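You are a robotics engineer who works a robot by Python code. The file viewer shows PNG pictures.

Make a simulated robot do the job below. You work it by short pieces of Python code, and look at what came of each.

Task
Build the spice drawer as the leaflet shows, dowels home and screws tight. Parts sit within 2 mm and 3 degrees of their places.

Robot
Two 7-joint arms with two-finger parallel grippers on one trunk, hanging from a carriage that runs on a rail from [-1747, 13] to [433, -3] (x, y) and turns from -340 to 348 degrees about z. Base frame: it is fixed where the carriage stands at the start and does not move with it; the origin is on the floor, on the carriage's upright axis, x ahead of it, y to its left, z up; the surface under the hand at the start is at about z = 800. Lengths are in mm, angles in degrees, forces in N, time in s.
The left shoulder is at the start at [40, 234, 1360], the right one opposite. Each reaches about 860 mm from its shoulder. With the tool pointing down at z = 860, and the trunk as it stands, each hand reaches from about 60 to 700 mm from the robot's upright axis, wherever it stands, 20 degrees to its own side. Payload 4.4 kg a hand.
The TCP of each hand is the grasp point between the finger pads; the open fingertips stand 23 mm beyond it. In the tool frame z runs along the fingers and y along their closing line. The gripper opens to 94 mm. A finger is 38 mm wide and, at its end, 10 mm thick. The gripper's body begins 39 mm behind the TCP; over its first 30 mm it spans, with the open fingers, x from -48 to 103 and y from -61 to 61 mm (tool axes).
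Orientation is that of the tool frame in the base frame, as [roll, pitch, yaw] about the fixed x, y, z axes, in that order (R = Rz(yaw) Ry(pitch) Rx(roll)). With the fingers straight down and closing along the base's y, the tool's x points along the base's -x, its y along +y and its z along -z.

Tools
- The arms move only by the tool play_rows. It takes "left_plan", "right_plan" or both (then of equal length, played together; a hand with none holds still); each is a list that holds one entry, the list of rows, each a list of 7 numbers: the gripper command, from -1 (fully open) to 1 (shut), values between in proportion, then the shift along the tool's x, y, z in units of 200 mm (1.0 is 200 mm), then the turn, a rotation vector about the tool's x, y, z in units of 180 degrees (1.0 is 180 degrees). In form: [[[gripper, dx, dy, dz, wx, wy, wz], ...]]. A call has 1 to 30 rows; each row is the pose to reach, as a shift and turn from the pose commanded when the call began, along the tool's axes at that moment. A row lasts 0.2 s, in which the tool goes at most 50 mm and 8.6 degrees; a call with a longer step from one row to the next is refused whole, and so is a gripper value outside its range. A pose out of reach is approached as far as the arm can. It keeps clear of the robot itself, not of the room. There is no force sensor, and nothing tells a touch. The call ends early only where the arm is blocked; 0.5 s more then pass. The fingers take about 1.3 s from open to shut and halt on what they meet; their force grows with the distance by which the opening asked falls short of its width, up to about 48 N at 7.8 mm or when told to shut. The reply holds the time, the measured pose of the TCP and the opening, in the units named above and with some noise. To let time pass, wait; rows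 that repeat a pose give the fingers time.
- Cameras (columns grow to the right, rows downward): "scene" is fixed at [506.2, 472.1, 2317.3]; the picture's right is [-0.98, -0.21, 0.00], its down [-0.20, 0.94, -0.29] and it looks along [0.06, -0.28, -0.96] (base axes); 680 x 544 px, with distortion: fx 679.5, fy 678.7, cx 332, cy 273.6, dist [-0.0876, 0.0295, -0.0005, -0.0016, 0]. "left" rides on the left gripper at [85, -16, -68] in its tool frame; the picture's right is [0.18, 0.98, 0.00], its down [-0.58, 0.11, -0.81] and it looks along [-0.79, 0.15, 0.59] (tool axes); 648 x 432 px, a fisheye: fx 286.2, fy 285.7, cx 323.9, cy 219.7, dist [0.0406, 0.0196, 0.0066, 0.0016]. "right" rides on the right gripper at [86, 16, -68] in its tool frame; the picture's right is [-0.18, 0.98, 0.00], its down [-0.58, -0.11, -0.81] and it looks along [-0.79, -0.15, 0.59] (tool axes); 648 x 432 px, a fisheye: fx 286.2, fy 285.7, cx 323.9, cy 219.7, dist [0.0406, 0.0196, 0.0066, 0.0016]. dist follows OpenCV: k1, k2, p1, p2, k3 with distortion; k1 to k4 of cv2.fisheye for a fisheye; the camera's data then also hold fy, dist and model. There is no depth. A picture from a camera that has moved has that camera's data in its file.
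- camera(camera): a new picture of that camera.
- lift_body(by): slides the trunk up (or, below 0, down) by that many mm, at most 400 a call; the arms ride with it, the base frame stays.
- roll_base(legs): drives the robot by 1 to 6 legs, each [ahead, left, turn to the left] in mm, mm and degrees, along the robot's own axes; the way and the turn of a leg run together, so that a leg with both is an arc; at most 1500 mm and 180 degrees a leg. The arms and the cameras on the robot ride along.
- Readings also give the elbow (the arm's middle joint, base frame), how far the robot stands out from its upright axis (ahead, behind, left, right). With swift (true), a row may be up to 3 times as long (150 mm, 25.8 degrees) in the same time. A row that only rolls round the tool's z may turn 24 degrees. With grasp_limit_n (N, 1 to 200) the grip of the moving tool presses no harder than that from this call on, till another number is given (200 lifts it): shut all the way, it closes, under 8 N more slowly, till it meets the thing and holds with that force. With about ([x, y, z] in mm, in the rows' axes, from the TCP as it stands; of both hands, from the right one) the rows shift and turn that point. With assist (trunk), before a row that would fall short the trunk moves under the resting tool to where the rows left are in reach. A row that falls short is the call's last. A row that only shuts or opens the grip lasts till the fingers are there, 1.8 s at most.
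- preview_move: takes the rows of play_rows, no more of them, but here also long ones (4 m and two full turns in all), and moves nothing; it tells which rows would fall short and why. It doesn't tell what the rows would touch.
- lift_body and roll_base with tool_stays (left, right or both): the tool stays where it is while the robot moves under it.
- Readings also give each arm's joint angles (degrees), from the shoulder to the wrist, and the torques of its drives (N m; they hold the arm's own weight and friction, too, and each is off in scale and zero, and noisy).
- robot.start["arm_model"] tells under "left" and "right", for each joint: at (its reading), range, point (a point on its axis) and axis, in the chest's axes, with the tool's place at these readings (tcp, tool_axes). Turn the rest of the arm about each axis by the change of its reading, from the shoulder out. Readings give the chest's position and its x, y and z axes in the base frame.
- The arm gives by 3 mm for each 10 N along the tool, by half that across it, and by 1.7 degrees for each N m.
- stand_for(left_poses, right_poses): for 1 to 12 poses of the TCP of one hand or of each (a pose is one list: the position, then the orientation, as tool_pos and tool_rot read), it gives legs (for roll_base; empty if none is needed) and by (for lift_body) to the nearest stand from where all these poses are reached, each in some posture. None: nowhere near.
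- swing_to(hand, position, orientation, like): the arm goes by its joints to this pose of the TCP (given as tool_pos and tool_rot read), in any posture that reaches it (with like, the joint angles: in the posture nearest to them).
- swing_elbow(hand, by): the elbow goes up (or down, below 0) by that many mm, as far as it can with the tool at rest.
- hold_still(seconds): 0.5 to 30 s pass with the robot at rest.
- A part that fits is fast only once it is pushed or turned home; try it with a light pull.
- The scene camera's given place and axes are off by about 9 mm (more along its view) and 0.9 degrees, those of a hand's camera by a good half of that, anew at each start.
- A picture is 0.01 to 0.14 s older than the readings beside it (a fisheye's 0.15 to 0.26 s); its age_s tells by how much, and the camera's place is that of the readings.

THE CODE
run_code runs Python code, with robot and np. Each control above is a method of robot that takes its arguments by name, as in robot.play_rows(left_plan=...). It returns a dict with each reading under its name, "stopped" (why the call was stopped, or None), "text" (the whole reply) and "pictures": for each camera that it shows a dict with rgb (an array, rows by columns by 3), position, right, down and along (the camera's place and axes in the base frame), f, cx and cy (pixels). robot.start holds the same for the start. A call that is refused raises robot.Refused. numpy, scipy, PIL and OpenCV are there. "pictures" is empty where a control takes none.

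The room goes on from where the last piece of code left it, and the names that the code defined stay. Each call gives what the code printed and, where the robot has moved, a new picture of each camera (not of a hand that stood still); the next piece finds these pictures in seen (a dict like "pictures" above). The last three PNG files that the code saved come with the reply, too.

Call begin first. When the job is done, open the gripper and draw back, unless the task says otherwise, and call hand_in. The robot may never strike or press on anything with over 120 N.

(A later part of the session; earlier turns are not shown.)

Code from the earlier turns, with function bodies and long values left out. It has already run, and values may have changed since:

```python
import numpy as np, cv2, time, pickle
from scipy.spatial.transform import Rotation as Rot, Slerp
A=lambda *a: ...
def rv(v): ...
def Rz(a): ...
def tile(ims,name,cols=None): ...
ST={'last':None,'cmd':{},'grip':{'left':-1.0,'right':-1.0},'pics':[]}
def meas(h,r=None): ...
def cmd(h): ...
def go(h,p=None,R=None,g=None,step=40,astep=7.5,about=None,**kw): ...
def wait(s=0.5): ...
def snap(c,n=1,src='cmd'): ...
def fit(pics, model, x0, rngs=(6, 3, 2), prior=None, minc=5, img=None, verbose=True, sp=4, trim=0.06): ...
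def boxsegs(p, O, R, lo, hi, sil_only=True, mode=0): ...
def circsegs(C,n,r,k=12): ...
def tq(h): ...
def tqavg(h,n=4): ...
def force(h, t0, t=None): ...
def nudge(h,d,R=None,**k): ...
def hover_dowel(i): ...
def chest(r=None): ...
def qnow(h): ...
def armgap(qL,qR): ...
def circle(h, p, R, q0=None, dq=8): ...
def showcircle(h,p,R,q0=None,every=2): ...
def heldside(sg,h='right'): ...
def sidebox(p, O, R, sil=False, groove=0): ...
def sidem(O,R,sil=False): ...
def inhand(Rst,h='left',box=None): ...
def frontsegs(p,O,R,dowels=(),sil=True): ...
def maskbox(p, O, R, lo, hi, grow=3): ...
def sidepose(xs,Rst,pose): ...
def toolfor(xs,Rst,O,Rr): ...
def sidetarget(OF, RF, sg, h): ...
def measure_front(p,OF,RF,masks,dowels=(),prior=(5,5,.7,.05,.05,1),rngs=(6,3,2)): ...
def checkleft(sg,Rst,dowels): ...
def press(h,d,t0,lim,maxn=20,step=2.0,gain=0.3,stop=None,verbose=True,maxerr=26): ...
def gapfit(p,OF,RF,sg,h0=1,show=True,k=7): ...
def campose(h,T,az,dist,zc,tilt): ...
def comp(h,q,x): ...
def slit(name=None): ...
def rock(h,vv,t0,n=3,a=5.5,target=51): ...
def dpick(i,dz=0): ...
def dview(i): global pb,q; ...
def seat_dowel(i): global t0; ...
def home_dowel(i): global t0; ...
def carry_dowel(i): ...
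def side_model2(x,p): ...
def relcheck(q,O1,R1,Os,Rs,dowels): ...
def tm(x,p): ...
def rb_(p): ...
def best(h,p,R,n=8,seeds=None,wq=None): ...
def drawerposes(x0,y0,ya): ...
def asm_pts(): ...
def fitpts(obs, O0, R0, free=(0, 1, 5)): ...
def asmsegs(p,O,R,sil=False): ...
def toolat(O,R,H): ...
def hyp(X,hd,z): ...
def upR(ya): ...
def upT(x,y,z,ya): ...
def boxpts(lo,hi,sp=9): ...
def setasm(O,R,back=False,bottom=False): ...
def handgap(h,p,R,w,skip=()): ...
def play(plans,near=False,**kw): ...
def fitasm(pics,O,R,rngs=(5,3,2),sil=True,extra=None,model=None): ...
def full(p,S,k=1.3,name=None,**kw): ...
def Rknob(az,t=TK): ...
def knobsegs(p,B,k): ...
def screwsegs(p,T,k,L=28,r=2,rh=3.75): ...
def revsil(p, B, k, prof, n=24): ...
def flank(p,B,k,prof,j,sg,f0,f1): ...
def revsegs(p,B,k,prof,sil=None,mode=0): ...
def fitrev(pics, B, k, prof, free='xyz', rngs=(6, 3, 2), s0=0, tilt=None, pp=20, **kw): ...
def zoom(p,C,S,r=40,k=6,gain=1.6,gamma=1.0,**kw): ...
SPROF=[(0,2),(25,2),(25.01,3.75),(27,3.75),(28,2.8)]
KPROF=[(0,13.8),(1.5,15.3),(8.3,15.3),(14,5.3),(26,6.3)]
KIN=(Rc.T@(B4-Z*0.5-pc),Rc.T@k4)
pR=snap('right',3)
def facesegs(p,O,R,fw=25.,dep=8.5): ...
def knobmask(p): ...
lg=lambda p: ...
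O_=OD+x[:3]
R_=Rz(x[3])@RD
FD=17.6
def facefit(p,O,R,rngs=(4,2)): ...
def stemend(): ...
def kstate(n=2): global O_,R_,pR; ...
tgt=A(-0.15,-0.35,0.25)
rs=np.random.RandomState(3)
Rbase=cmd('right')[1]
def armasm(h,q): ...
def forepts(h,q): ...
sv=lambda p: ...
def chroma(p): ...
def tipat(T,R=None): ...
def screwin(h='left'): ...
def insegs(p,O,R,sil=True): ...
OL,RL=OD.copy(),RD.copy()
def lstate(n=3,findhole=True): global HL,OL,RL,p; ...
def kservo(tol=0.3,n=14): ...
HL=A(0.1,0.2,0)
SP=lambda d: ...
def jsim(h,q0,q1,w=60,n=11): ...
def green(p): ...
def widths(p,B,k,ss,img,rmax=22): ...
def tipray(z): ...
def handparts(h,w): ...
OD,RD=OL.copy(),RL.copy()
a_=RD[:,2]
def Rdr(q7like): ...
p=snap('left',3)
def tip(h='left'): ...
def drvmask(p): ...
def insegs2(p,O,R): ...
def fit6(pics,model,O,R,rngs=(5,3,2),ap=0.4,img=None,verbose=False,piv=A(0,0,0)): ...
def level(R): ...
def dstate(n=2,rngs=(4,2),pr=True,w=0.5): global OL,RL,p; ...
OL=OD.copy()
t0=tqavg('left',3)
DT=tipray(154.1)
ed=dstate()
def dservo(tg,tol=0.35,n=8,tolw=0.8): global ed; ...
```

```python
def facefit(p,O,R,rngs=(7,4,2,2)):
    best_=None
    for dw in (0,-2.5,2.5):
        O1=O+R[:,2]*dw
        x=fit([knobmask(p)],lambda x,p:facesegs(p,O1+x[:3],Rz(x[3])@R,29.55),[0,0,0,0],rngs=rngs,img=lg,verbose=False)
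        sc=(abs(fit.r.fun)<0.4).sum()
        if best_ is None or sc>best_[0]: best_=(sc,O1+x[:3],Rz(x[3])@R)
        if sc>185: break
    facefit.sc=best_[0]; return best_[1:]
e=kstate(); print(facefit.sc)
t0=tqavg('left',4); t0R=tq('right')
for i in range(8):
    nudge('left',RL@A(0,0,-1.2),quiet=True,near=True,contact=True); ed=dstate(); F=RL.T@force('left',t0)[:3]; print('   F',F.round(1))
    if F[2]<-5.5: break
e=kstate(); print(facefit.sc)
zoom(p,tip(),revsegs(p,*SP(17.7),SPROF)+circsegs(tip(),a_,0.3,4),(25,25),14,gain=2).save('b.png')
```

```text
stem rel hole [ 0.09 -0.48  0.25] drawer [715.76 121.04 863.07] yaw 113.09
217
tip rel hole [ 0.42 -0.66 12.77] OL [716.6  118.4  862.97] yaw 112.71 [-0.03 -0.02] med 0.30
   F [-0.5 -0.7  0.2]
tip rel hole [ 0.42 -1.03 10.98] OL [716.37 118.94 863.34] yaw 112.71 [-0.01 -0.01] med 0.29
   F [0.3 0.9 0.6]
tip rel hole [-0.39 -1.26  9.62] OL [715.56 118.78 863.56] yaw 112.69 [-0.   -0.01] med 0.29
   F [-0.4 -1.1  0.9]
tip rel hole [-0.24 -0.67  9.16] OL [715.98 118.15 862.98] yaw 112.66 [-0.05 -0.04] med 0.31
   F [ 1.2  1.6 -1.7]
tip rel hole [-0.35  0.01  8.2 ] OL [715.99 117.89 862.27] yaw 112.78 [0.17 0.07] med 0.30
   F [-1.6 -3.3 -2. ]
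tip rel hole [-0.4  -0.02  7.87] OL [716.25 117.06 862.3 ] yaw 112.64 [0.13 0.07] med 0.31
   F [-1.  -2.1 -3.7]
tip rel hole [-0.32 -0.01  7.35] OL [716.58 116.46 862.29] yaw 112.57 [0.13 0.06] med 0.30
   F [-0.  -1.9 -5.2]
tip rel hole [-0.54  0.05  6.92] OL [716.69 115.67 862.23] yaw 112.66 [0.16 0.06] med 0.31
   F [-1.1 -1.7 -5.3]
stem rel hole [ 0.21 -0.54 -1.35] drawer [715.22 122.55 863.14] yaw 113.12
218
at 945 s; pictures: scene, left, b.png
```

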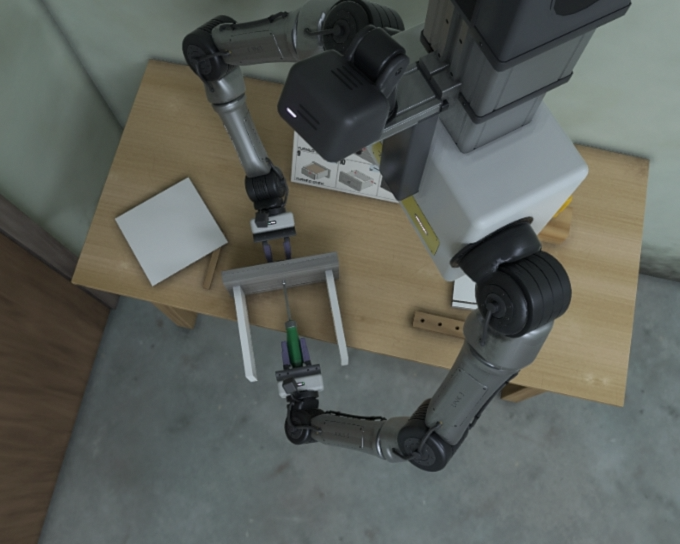

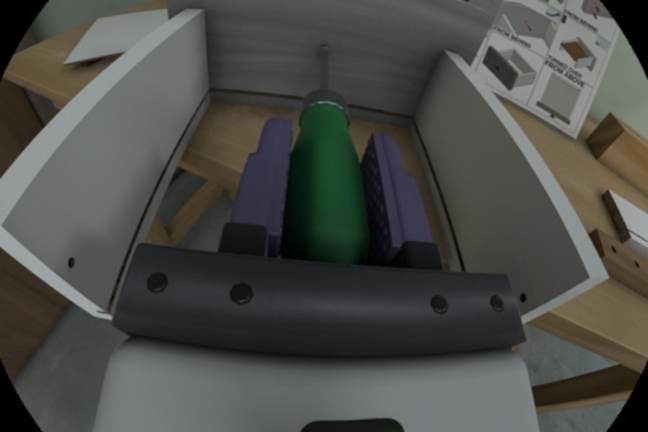

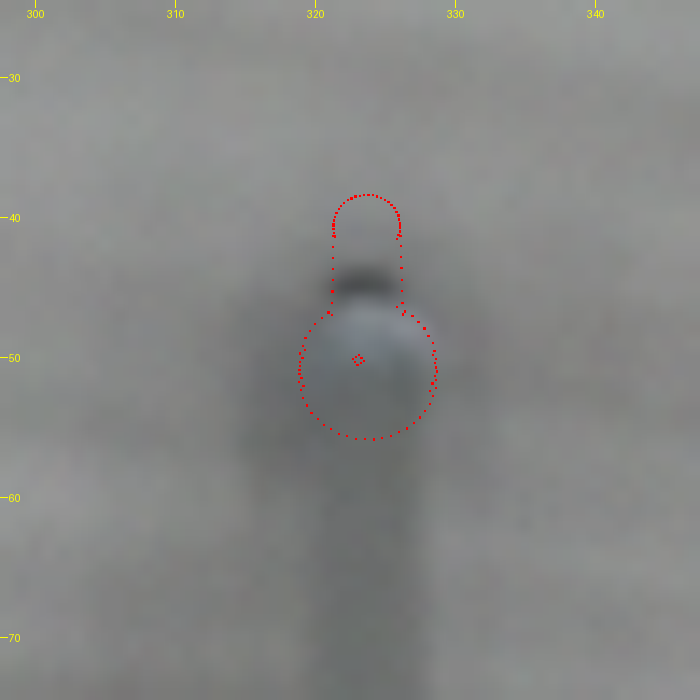

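```python
def turn(deg,adv=0,h='left',st=15,**k):
    p0,R0=cmd(h); n=int(np.ceil(abs(deg)/st))
    P=[(p0+R0[:,2]*adv*i/n,R0@Rz(deg*i/n)) for i in range(1,n+1)]
    return play({h:(P,ST['grip'][h])},near=True,contact=True,quiet=True,**k)
def report(tag=''):
    global ed,e,pR,O_,R_
    ed=dstate(pr=False); pR=snap('right',2); O_,R_=facefit(pR,O_,R_); e=R_.T@(stemend()-O_)+A(0,-0.1,FD)
    F=RL.T@force('right',t0R)[:3]
    print(tag,'q7 %.0f'%qnow('left')[6],'tip',ed.round(1),'knob',(e-tgt).round(1),'out %.2f'%(ed[2]+0.25-e[2]),'FR',F.round(1),'tq7',tq('left')[6],'Lerr %.1f'%(RL[:,2]@(meas('left')[0]-cmd('left')[0])),'med %.2f'%np.median(abs(fit.r.fun)))
nudge('right',R_[:,2]*3.0,quiet=True,near=True,contact=True); report()
turn(-290); report('back')
im=full(p,insegs2(p,OL,RL),1.2)
turn(145); report('half'); im2=full(p,insegs2(p,OL,RL),1.2)
turn(145); report('fwd')
tile([im,im2],'a.png');
```

```text
q7 -133 tip [-1.  -0.2  7.9] knob [ 0.7  0.3 -0.6] out 8.46 FR [0.9 2.6 6.8] tq7 0.22 Lerr 5.0 med 0.17
back q7 132 tip [ 0.5 -0.   6.5] knob [ 0.4 -0.2 -0. ] out 6.46 FR [-1.2 -1.9  6.3] tq7 0.29 Lerr 3.9 med 0.21
half q7 1 tip [-0.5 -1.8  5.8] knob [ 0.5 -0.3 -0. ] out 5.76 FR [1.  1.6 5.4] tq7 0.22 Lerr 3.1 med 0.19
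fwd q7 -132 tip [-1.  -0.5  5.7] knob [ 0.6 -0.3 -0. ] out 5.69 FR [-0.2  1.8  2.5] tq7 0.25 Lerr 2.3 med 0.17
at 957 s; pictures: scene, left, a.png
```

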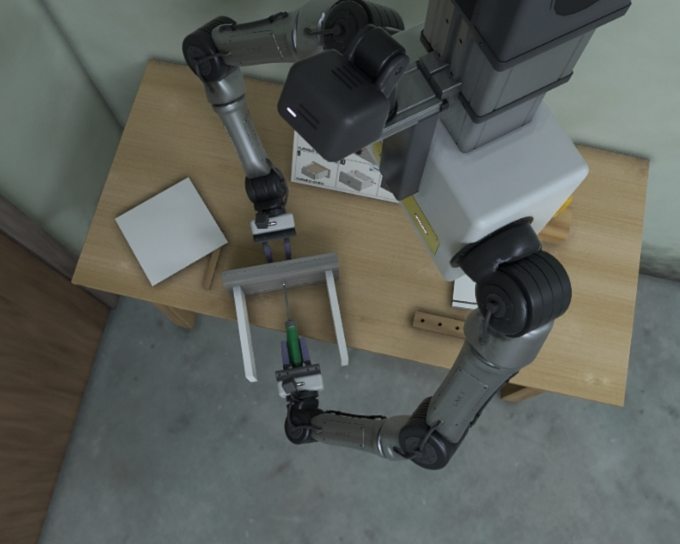

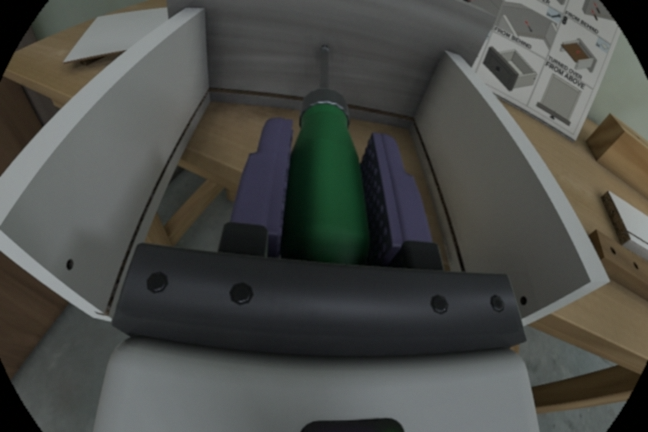

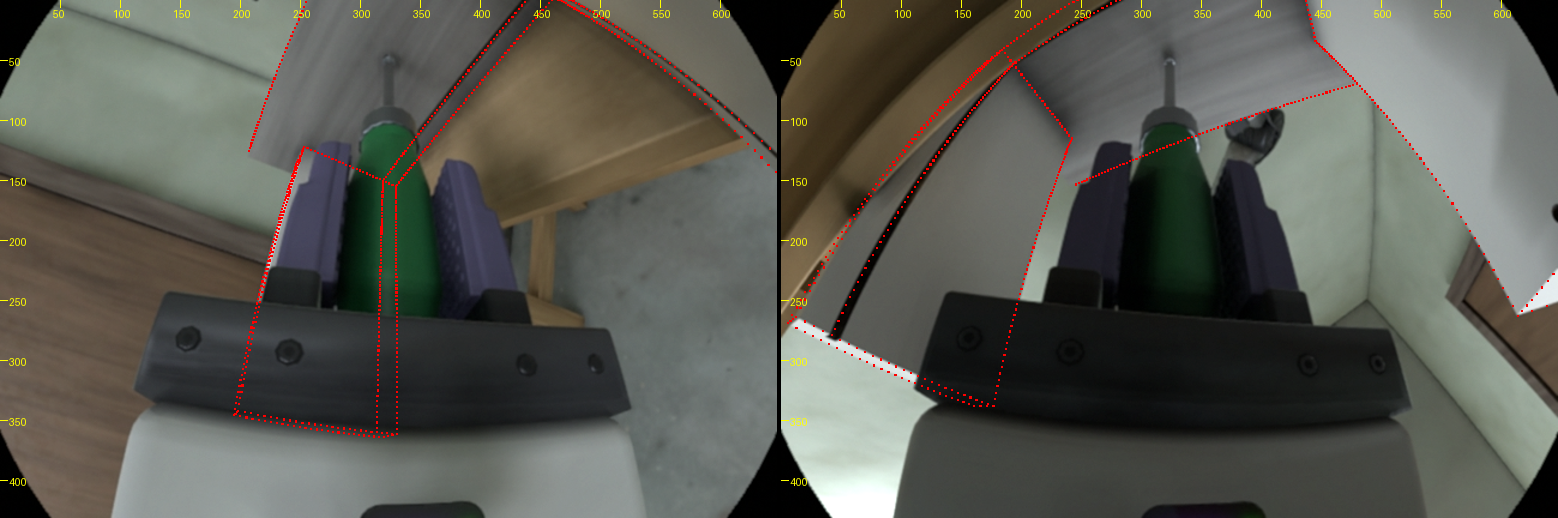

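```python
nudge('left',-RL[:,2]*2.0,quiet=True,near=True,contact=True); report('push')
turn(-300); report('back')
turn(300,0.8); report('fwd')
turn(-300); report('back')
turn(300,0.8); report('fwd')
zoom(p,tip(),revsegs(p,*SP(21),SPROF)+circsegs(tip(),a_,0.3,4),(25,25),14,gain=2).save('b.png')
```

```text
push q7 -132 tip [-0.9 -0.9  4.9] knob [ 0.8 -0.5 -0.8] out 5.71 FR [0.  2.3 4.9] tq7 0.17 Lerr 4.2 med 0.19
back q7 141 tip [ 0.4 -0.8  5.7] knob [ 0.7 -0.4 -1.1] out 6.82 FR [0.5 1.7 6.4] tq7 0.25 Lerr 4.3 med 0.20
fwd q7 -132 tip [-1.4 -1.   4.6] knob [ 0.4 -0.5 -1.1] out 5.75 FR [0.4 2.5 6.6] tq7 0.2 Lerr 5.2 med 0.19
back q7 142 tip [ 0.  -0.7  5.3] knob [ 0.4 -0.3 -1.6] out 6.87 FR [0.6 1.4 5.3] tq7 0.23 Lerr 4.0 med 0.20
fwd q7 -131 tip [-0.6 -0.9  4.3] knob [ 1.  -0.4 -1.5] out 5.76 FR [-0.9  0.6  5.6] tq7 0.22 Lerr 4.4 med 0.21
at 978 s; pictures: scene, left, b.png
```

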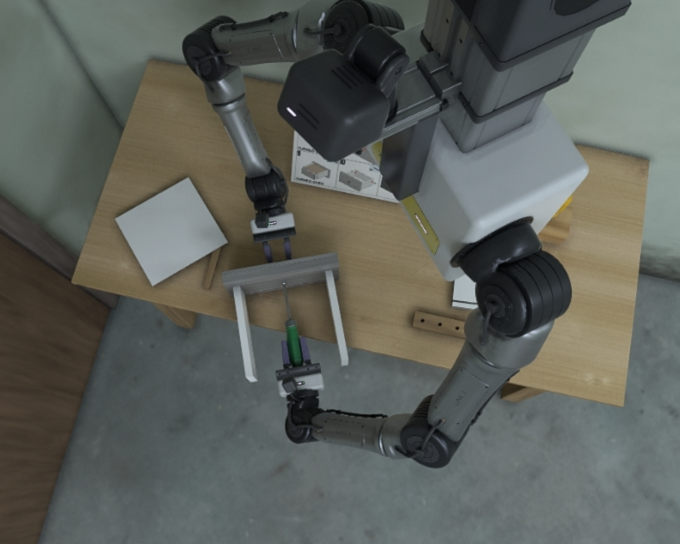

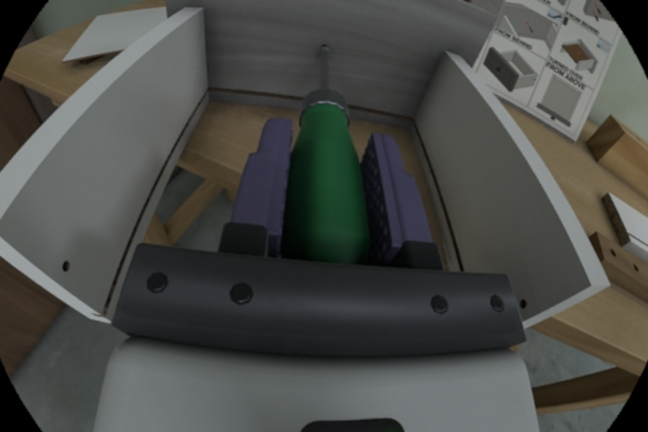

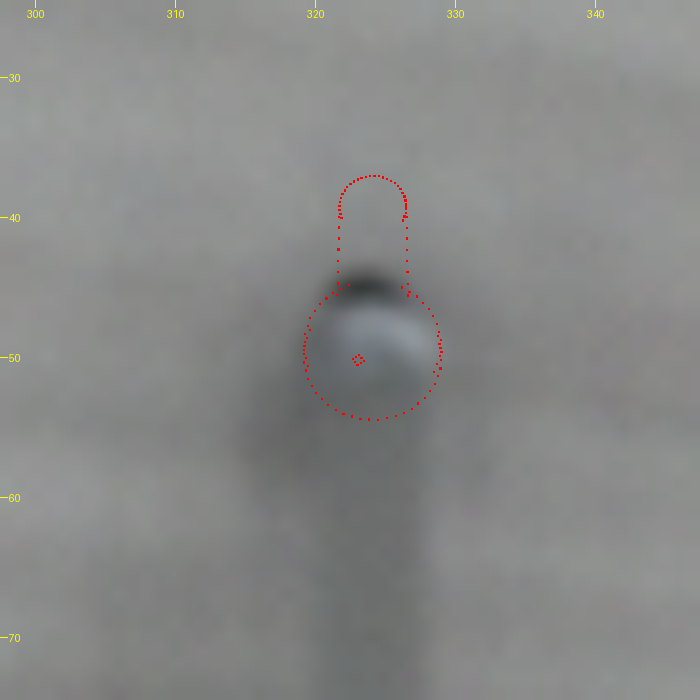

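```python
def cycle(adv=0.9,deg=270,out=9,chk=True):
    z=cmd('left')[1][:,2]
    nudge('left',-z*out,quiet=True,near=True,contact=True)
    turn(-deg,st=22)
    nudge('left',z*(out-4),quiet=True,near=True,contact=True); nudge('left',z*4,quiet=True,near=True,contact=True)
    if chk: report('seat')
    turn(deg,adv); report('fwd ')
nudge('left',RL[:,2]*0.8,quiet=True,near=True,contact=True)
cycle(); cycle()
```

```text
seat q7 115 tip [ 2.8 -1.   4.1] knob [ 1.1 -0.4 -3.9] out 7.99 FR [-0.   3.3  7.1] tq7 0.29 Lerr 5.5 med 0.22
fwd  q7 -131 tip [-0.  -1.   2.5] knob [ 1.3 -0.3 -2.9] out 5.40 FR [-0.4  1.1  6. ] tq7 0.19 Lerr 5.5 med 0.20
seat q7 116 tip [ 3.8 -1.2  2.5] knob [ 0.8 -0.3 -3.4] out 5.89 FR [-0.3  1.5  6.4] tq7 0.26 Lerr 6.0 med 0.21
fwd  q7 -131 tip [ 4.7 -2.5  1.2] knob [ 1.  -0.3 -3.4] out 4.62 FR [-0.2  1.1  6.9] tq7 0.24 Lerr 5.4 med 0.21
at 1000 s; pictures: scene, left
```

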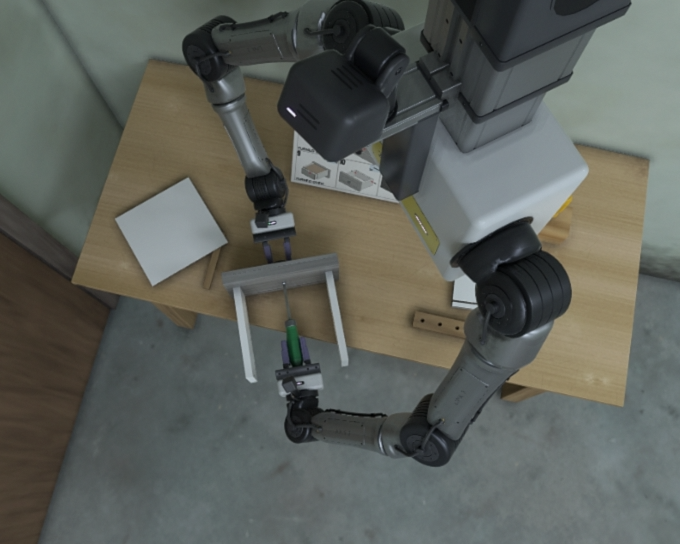

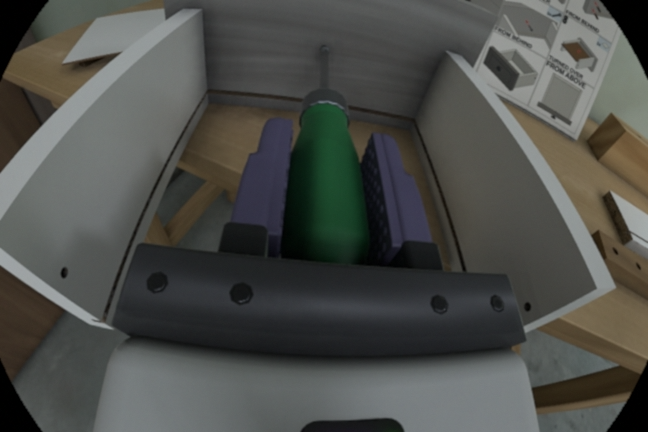

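```python
def dstate(n=2,rngs=(7,4,2,2),pr=True,w=0.5):
    global OL,RL,p
    if w: wait(w)
    p=snap('left',n); pm=drvmask(p); best_=None
    R0=upR(DYAW[0]); 
    for O0 in (OL,tip()-R0@A(0,0,4),tip()-R0@A(0,0,9)):
        O1,R1=fit6([pm],insegs2,O0,R0,rngs); sc=(abs(fit.r.fun)<0.5).sum()
        if best_ is None or sc>best_[0]: best_=(sc,O1,R1,np.median(abs(fit.r.fun)))
    dstate.sc,OL,RL,dstate.med=best_
    e=RL.T@(tip()-OL)-HL
    if pr: print('tip rel hole',e,'OL',OL,'yaw %.2f'%np.degrees(np.arctan2(RL[1,2],RL[0,2])),np.degrees(Rot.from_matrix(RL@level(RL).T).as_rotvec())[:2],dstate.sc)
    return e
DYAW=[112.7]
ed=dstate(4); e=kstate()
full(p,insegs2(p,OL,RL),1.6,'a.png')
zoom(p,tip(),revsegs(p,*SP(24),SPROF)+circsegs(tip(),a_,0.3,4),(25,25),14,gain=2).save('b.png')
```

```text
tip rel hole [-0.44 -1.12  1.99] OL [716.65 116.01 863.42] yaw 112.66 [ 0.16 -0.01] 384
stem rel hole [ 0.88 -0.68 -3.16] drawer [713.96 127.24 863.27] yaw 113.12
at 1001 s; pictures: scene, a.png, b.png
```

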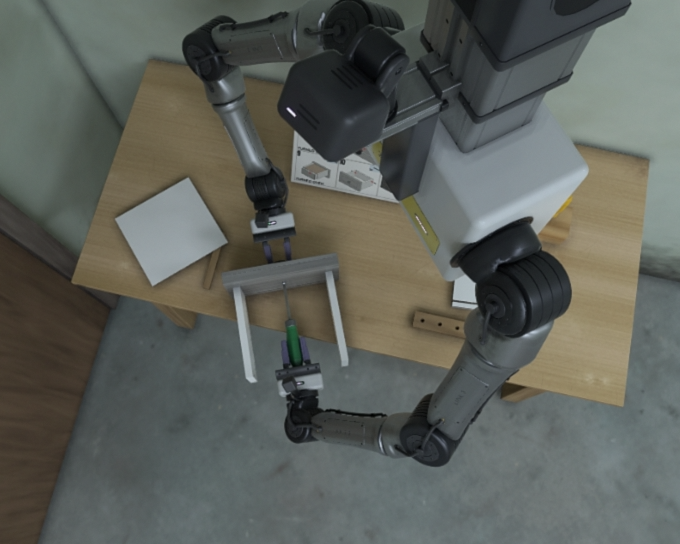

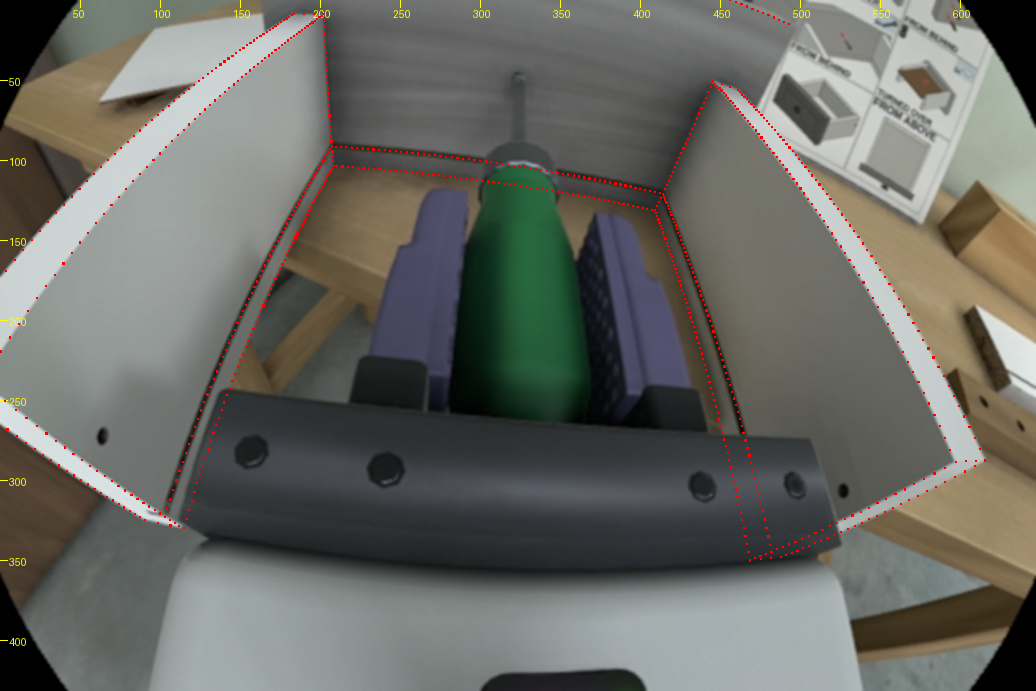

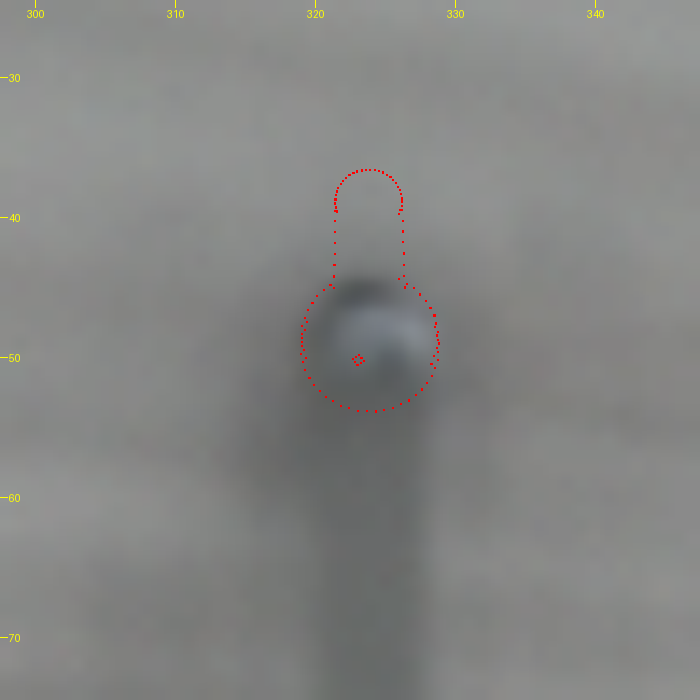

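```python
PSEAT=cmd('left')
nudge('left',RL[:,2]*17,quiet=True,near=True,contact=True)
ed=dstate(4); e=kstate(); print(RL.T@force('right',t0R)[:3],RL[:,2]@(meas('left')[0]-cmd('left')[0]))
im0=zoom(p,tip(),revsegs(p,*SP(21),SPROF)+circsegs(tip(),a_,0.3,4),(25,25),14,gain=2)
pc,Rc=cmd('right'); B,k=pc+Rc@KIN[0],Rc@KIN[1]
tile([im0,zoom(pR,stemend(),revsegs(pR,B,k,KPROF),(70,50),7,gain=4)],'a.png');
```

```text
tip rel hole [ 2.26 -0.95  8.49] OL [715.12 126.76 863.26] yaw 112.82 [-0.16  0.56] 319
stem rel hole [ 0.16 -0.18  0.42] drawer [714.7  123.67 862.77] yaw 113.12
[ 1.31  3.99 -1.82] 0.9942830821893018
at 1004 s; pictures: scene, right, left, a.png
```

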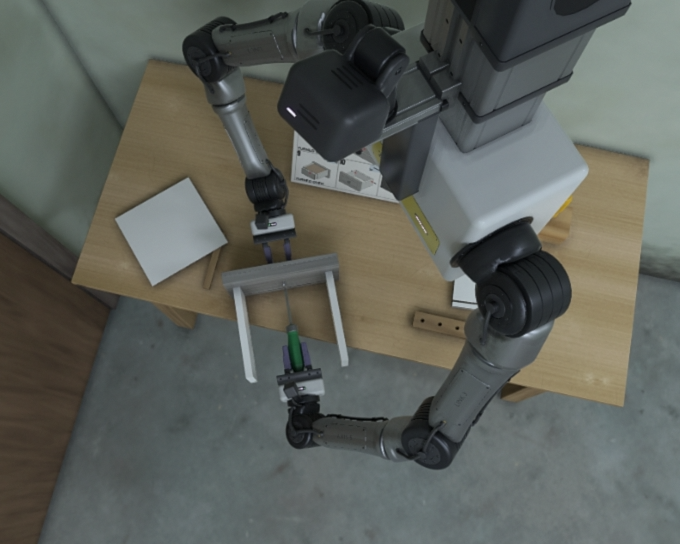

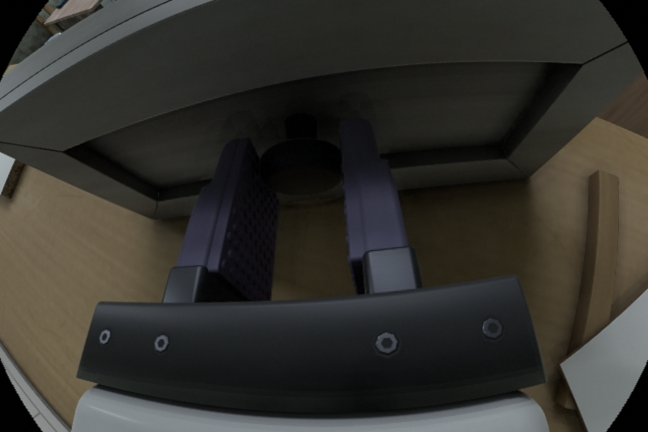

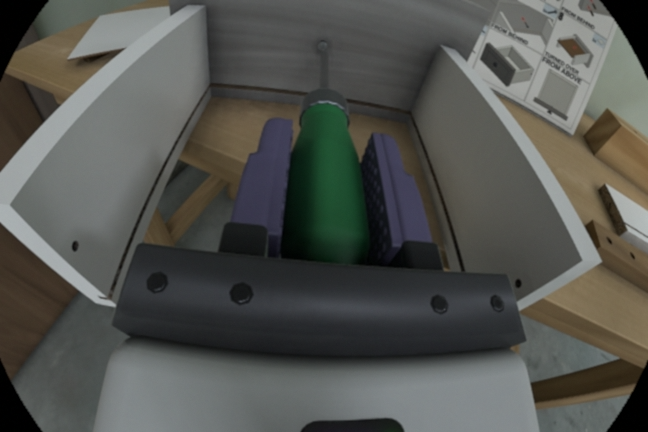

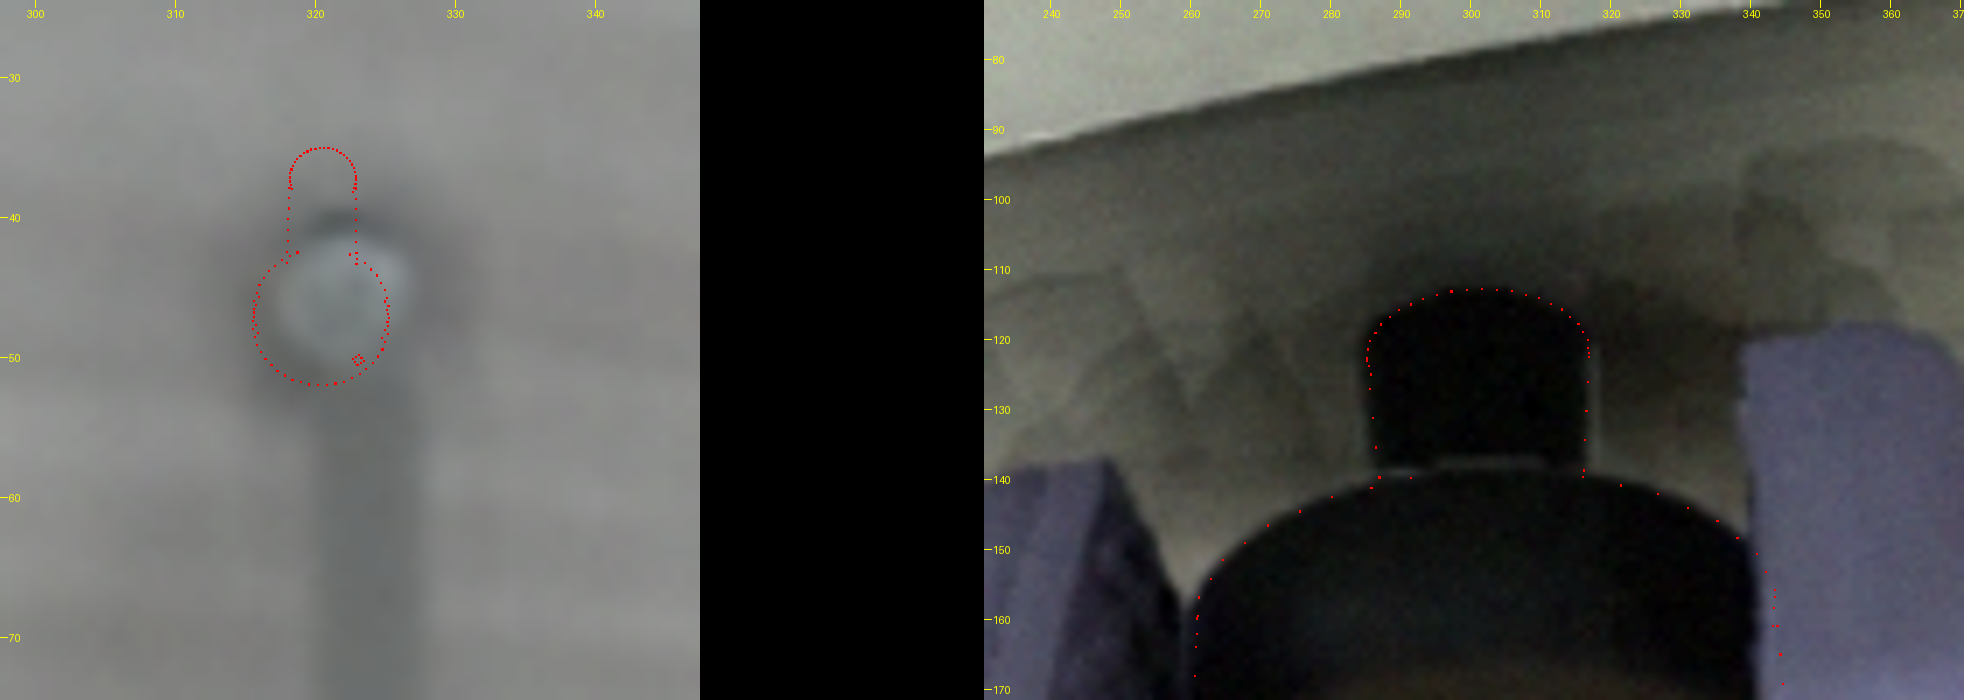

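```python
def dstate(n=2,rngs=(7,4,2,2),pr=True,w=0.5):
    global OL,RL,p
    if w: wait(w)
    p=snap('left',n); pm=drvmask(p); best_=None
    R0=upR(DYAW[0]); 
    for O0 in [OL]+[tip()-R0@A(0,-0.5,d) for d in (2,6,10,14,18)]:
        O1,R1=fit6([pm],insegs2,O0,R0,rngs); sc=(abs(fit.r.fun)<0.5).sum()
        if best_ is None or sc>best_[0]: best_=(sc,O1,R1,np.median(abs(fit.r.fun)))
    dstate.sc,OL,RL,dstate.med=best_
    e=RL.T@(tip()-OL)-HL
    if pr: print('tip rel hole',e,'OL',OL,'yaw %.2f'%np.degrees(np.arctan2(RL[1,2],RL[0,2])),np.degrees(Rot.from_matrix(RL@level(RL).T).as_rotvec())[:2],dstate.sc)
    return e
ed=dstate()
turn(-270,st=22); ed=dstate()
im0=zoom(p,tip(),revsegs(p,*SP(21),SPROF)+circsegs(tip(),a_,0.3,4),(25,25),14,gain=2)
im1=full(p,insegs2(p,OL,RL),1.5); tile([im0,im1],'a.png');
```

```text
tip rel hole [ 0.65 -1.25 13.68] OL [715.62 121.34 863.59] yaw 112.73 [ 0.02 -0.04] 374
tip rel hole [ 3.22 -0.77 13.09] OL [717.09 122.51 863.37] yaw 111.33 [0.16 0.59] 43
at 1008 s; pictures: scene, left, a.png
```

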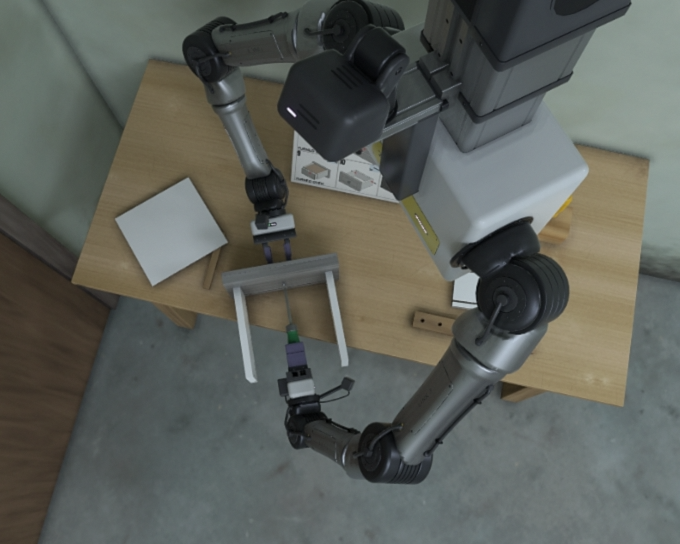

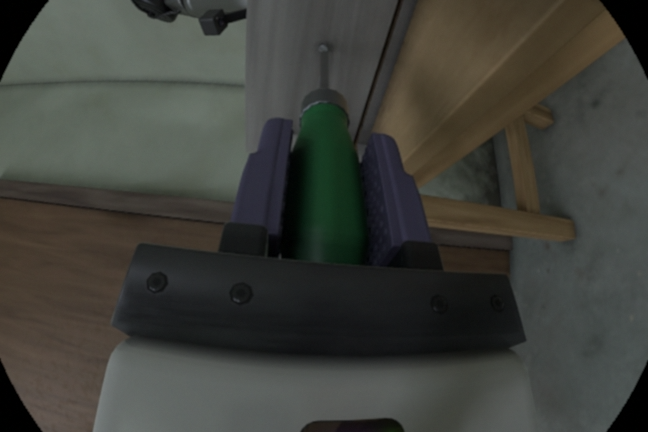

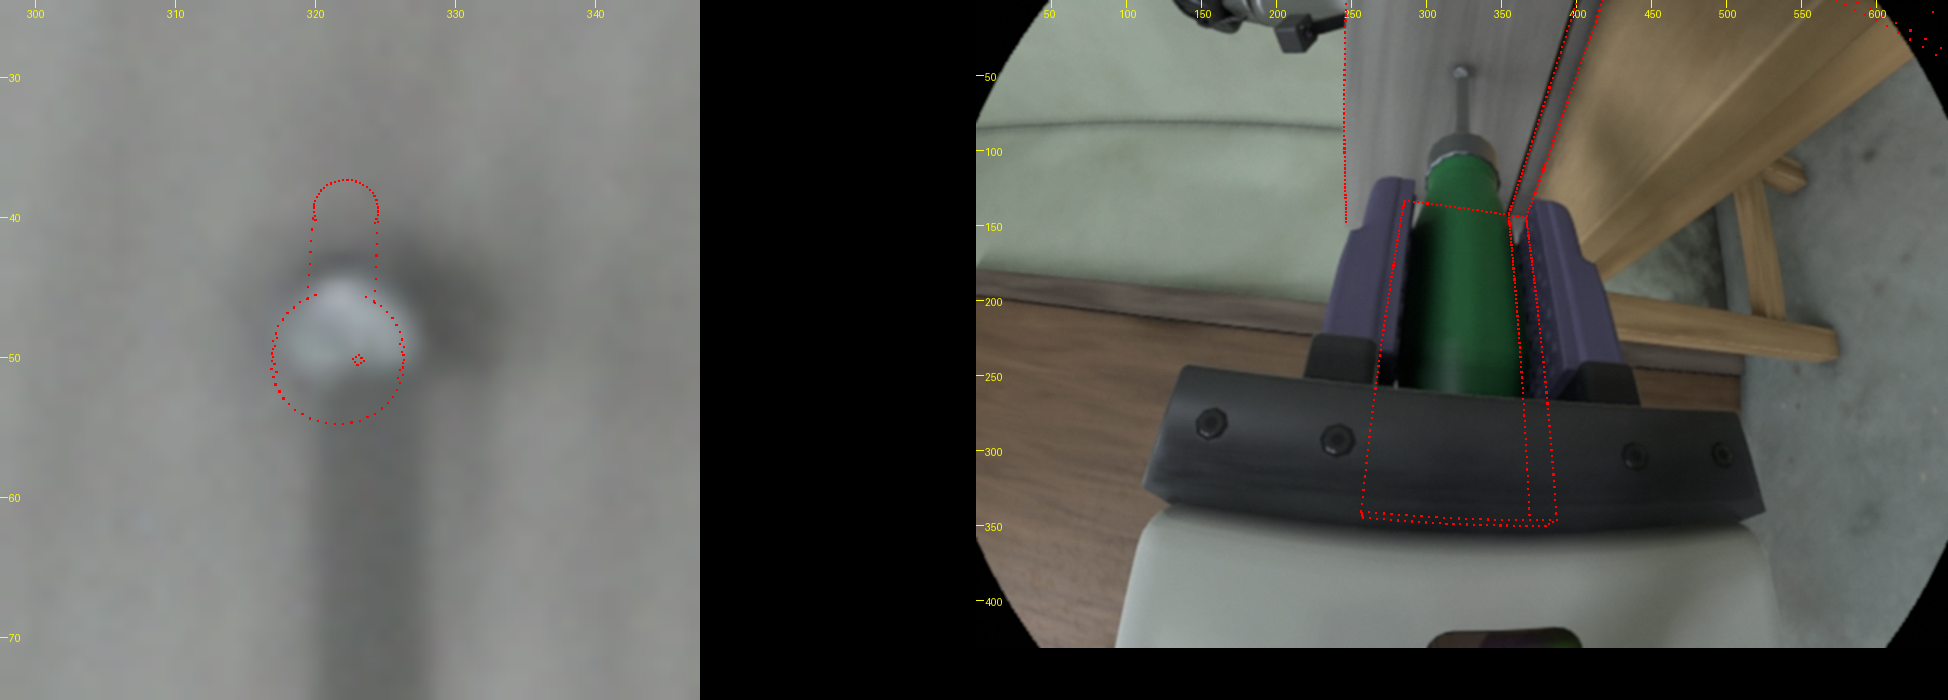

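```python
RL=upR(DYAW[0]); a_=RL[:,2]; u_=RL[:,0]
nudge('left',RL@A(-0.7,0.5,0),quiet=True,near=True,contact=True)
def seat(d=14):
    z=cmd('left')[1][:,2]; nudge('left',z*(d-6),quiet=True,near=True,contact=True); nudge('left',z*6,quiet=True,near=True,contact=True)
def cycle(adv=0.9,deg=270,out=15):
    z=cmd('left')[1][:,2]
    nudge('left',-z*out,quiet=True,near=True,contact=True)
    turn(-deg,st=22); seat(out)
    turn(deg,adv); report('fwd ')
seat(14.5); turn(270,0.9); report('fwd')
cycle(); cycle()
```

```text
fwd q7 -130 tip [-1.4 -0.8  2. ] knob [ 0.4 -0.2 -2.9] out 4.90 FR [2.5 3.3 5. ] tq7 0.19 Lerr 4.0 med 0.19
fwd  q7 -130 tip [-1.4 -0.9  0.9] knob [ 0.5 -0.6 -3.4] out 4.34 FR [-0.5  5.1  6. ] tq7 0.26 Lerr 4.2 med 0.18
fwd  q7 -130 tip [-1.1 -0.8  0.8] knob [ 0.7 -0.5 -3.1] out 3.91 FR [0.5 3.4 6.1] tq7 0.25 Lerr 5.3 med 0.22
at 1038 s; pictures: scene, left
```

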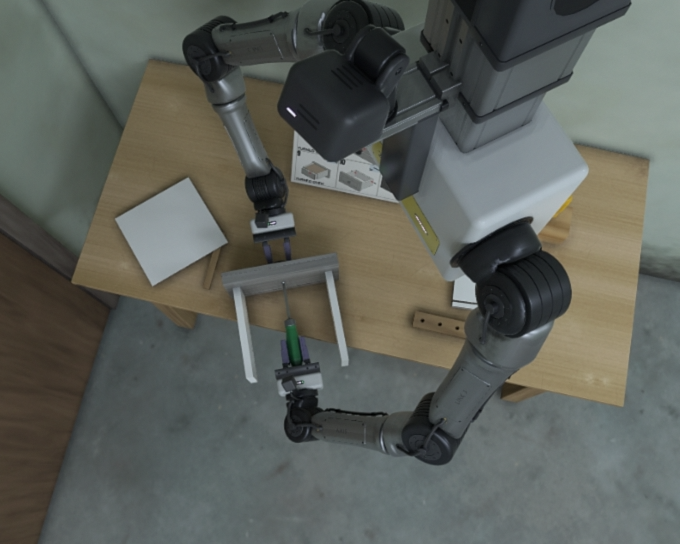

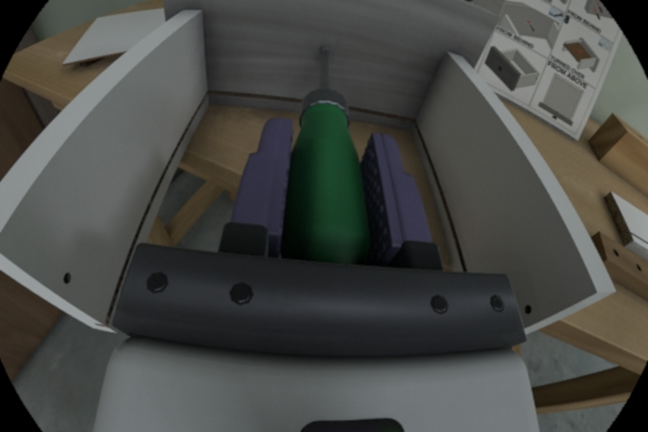

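```python
for i in range(4): cycle(0.45)
```

```text
fwd  q7 -130 tip [-0.8 -1.   0.8] knob [ 1.2 -0.6 -2.6] out 3.40 FR [1.4 3.4 6.4] tq7 0.26 Lerr 5.1 med 0.20
fwd  q7 -129 tip [-1.  -0.8  0.8] knob [ 0.9 -0.5 -2.1] out 2.89 FR [-0.5  3.   5.8] tq7 0.26 Lerr 4.5 med 0.19
fwd  q7 -129 tip [-1.1 -0.7  0.8] knob [ 0.8 -0.4 -1.5] out 2.39 FR [1.4 2.4 6.9] tq7 0.21 Lerr 4.8 med 0.20
fwd  q7 -128 tip [-0.7 -0.7  0.9] knob [ 1.3 -0.3 -1. ] out 1.90 FR [-0.3 -1.2  6.1] tq7 0.24 Lerr 5.6 med 0.20
at 1081 s; pictures: scene
```

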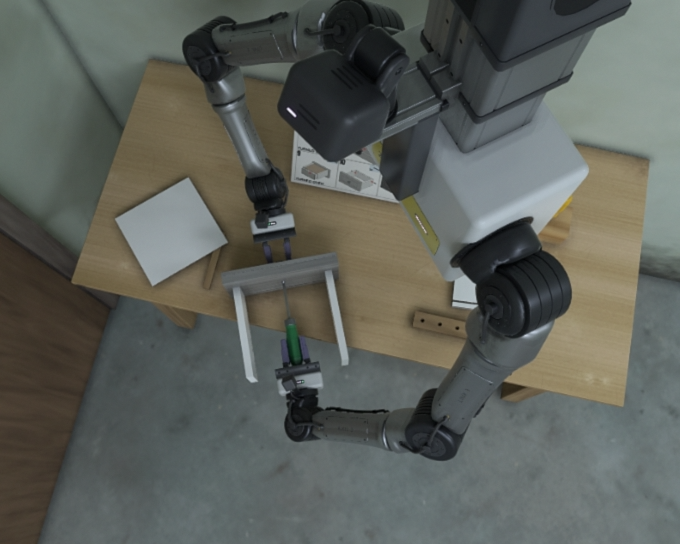

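```python
z=cmd('left')[1][:,2]
nudge('left',-z*15,quiet=True,near=True,contact=True); ed=dstate(4); e=kstate()
im0=zoom(p,tip(),revsegs(p,*SP(24),SPROF)+circsegs(tip(),a_,0.3,4),(25,25),14,gain=2)
pc,Rc=cmd('right'); B,k=pc+Rc@KIN[0],Rc@KIN[1]
tile([im0,zoom(pR,stemend(),revsegs(pR,B,k,KPROF)+circsegs(O_-R_[:,2]*FD,R_[:,2],6.3),(50,50),7,gain=4)],'a.png');
turn(-270,st=22)
def stroke(deg=270,piece=30,lim=0.35,base=None,adv=0.4):
    out=[]
    for i in range(int(deg/piece)):
        turn(piece,adv*piece/deg,st=10); t=tq('left')[6]; rot=np.degrees(Rot.from_matrix(cmd('left')[1].T@meas('left')[1]).as_rotvec())[2]
        out.append((round(qnow('left')[6]),t,round(rot,1),tq('right')[6],round(RL[:,2]@(meas('left')[0]-cmd('left')[0]),1)))
        if abs(t-(0.24 if base is None else base[i][1]))>lim: break
    print(out); return out
seat(15); T_a=stroke(lim=0.6); report('fwd')
```

```text
tip rel hole [0.11 0.08 9.23] OL [715.65 121.84 862.78] yaw 113.13 [ 0.03 -0.07] 387
stem rel hole [ 0.99 -0.19  0.43] drawer [715.36 123.94 862.78] yaw 113.50
[(92, np.float64(0.2), np.float64(-0.1), np.float64(-0.29), np.float64(4.4)), (65, np.float64(0.25), np.float64(0.1), np.float64(-0.24), np.float64(4.6)), (38, np.float64(0.28), np.float64(-0.2), np.float64(-0.28), np.float64(4.8)), (10, np.float64(0.26), np.float64(-0.0), np.float64(-0.19), np.float64(4.8)), (-17, np.float64(0.2), np.float64(-0.3), np.float64(-0.22), np.float64(4.8)), (-44, np.float64(0.3), np.float64(-0.2), np.float64(-0.07), np.float64(4.8)), (-72, np.float64(0.22), np.float64(-0.2), np.float64(-0.36), np.float64(5.2)), (-100, np.float64(0.27), np.float64(-0.0), np.float64(-0.22), np.float64(5.2)), (-128, np.float64(0.25), np.float64(-0.5), np.float64(-0.22), np.float64(5.4))]
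fwd q7 -129 tip [-0.3 -0.4  0.9] knob [ 1.7  0.  -0.5] out 1.38 FR [1.3 3.1 3.9] tq7 0.24 Lerr 5.4 med 0.20
at 1099 s; pictures: scene, left, a.png
```

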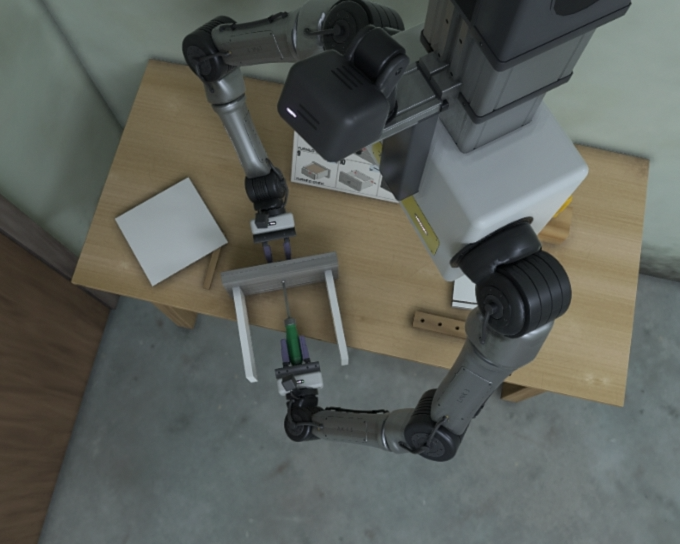

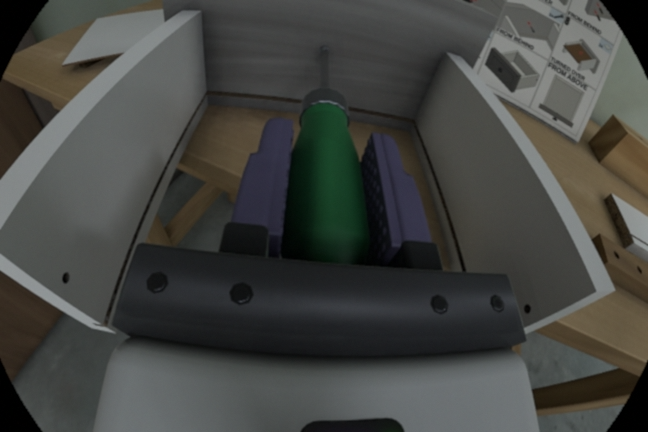

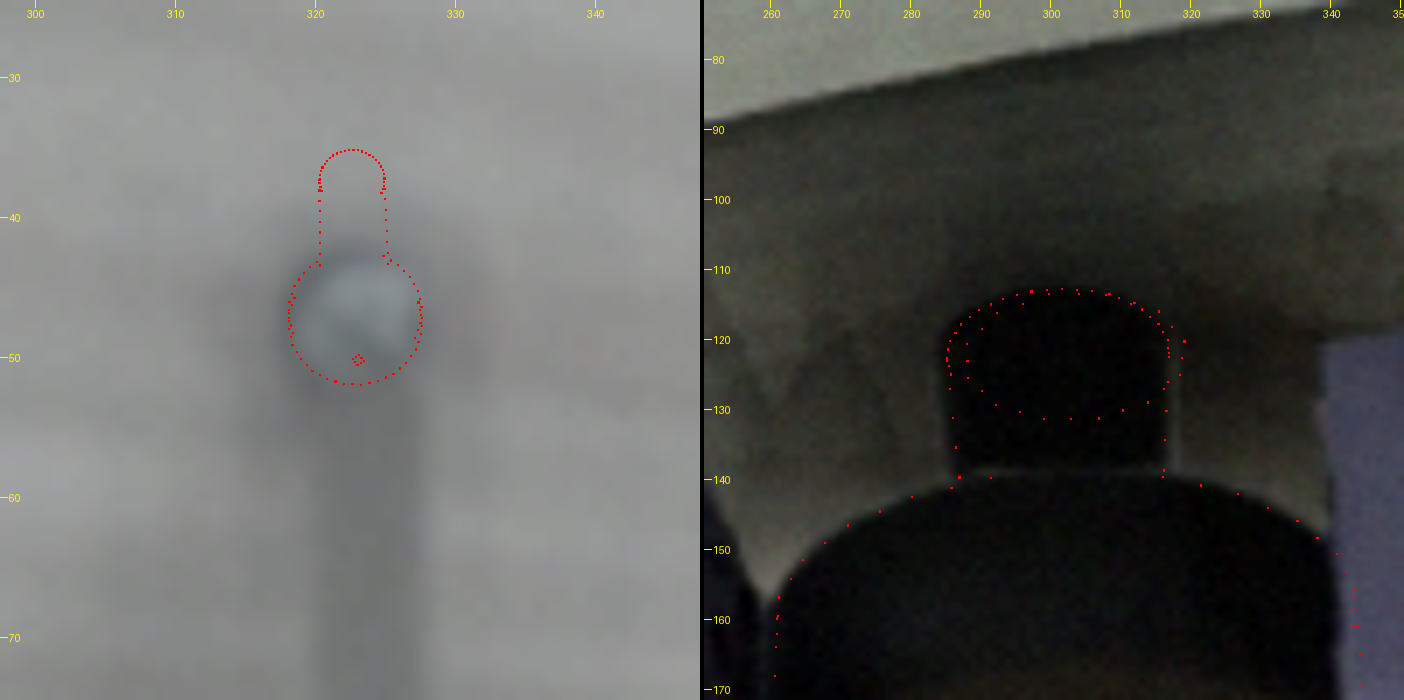

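```python
z=cmd('left')[1][:,2]
nudge('left',-z*15,quiet=True,near=True,contact=True); e=kstate()
for i in range(5):
    d=(tgt-e)*A(1,1,0)+A(-0.3,0,0)
    if max(abs(d))<0.4: break
    nudge('right',R_@(d*0.8),R=rv(rs.randn(3)*0.1)@Rbase,quiet=True,near=True,contact=True); e=kstate()
ed=dstate()
turn(-270,st=22); seat(15); e=kstate()
```

```text
stem rel hole [ 1.46 -0.36  0.43] drawer [715.79 124.14 862.95] yaw 113.51
stem rel hole [ 0.84 -0.75  0.53] drawer [716.92 124.49 863.15] yaw 113.10
stem rel hole [ 0.62 -0.63  0.53] drawer [717.56 124.77 863.41] yaw 113.29
stem rel hole [ 0.66 -0.59  0.42] drawer [718.35 125.23 863.61] yaw 113.32
stem rel hole [ 0.23 -0.56  0.19] drawer [718.81 125.69 863.91] yaw 113.04
stem rel hole [ 0.16 -0.67  0.35] drawer [719.09 125.62 864.04] yaw 113.27
tip rel hole [ 5.88 -0.98  8.6 ] OL [720.93 124.42 863.89] yaw 113.80 [-0.45  0.01] 392
stem rel hole [ 0.53 -0.35  0.52] drawer [719.49 125.61 863.71] yaw 113.27
at 1113 s; pictures: scene, right, left
```

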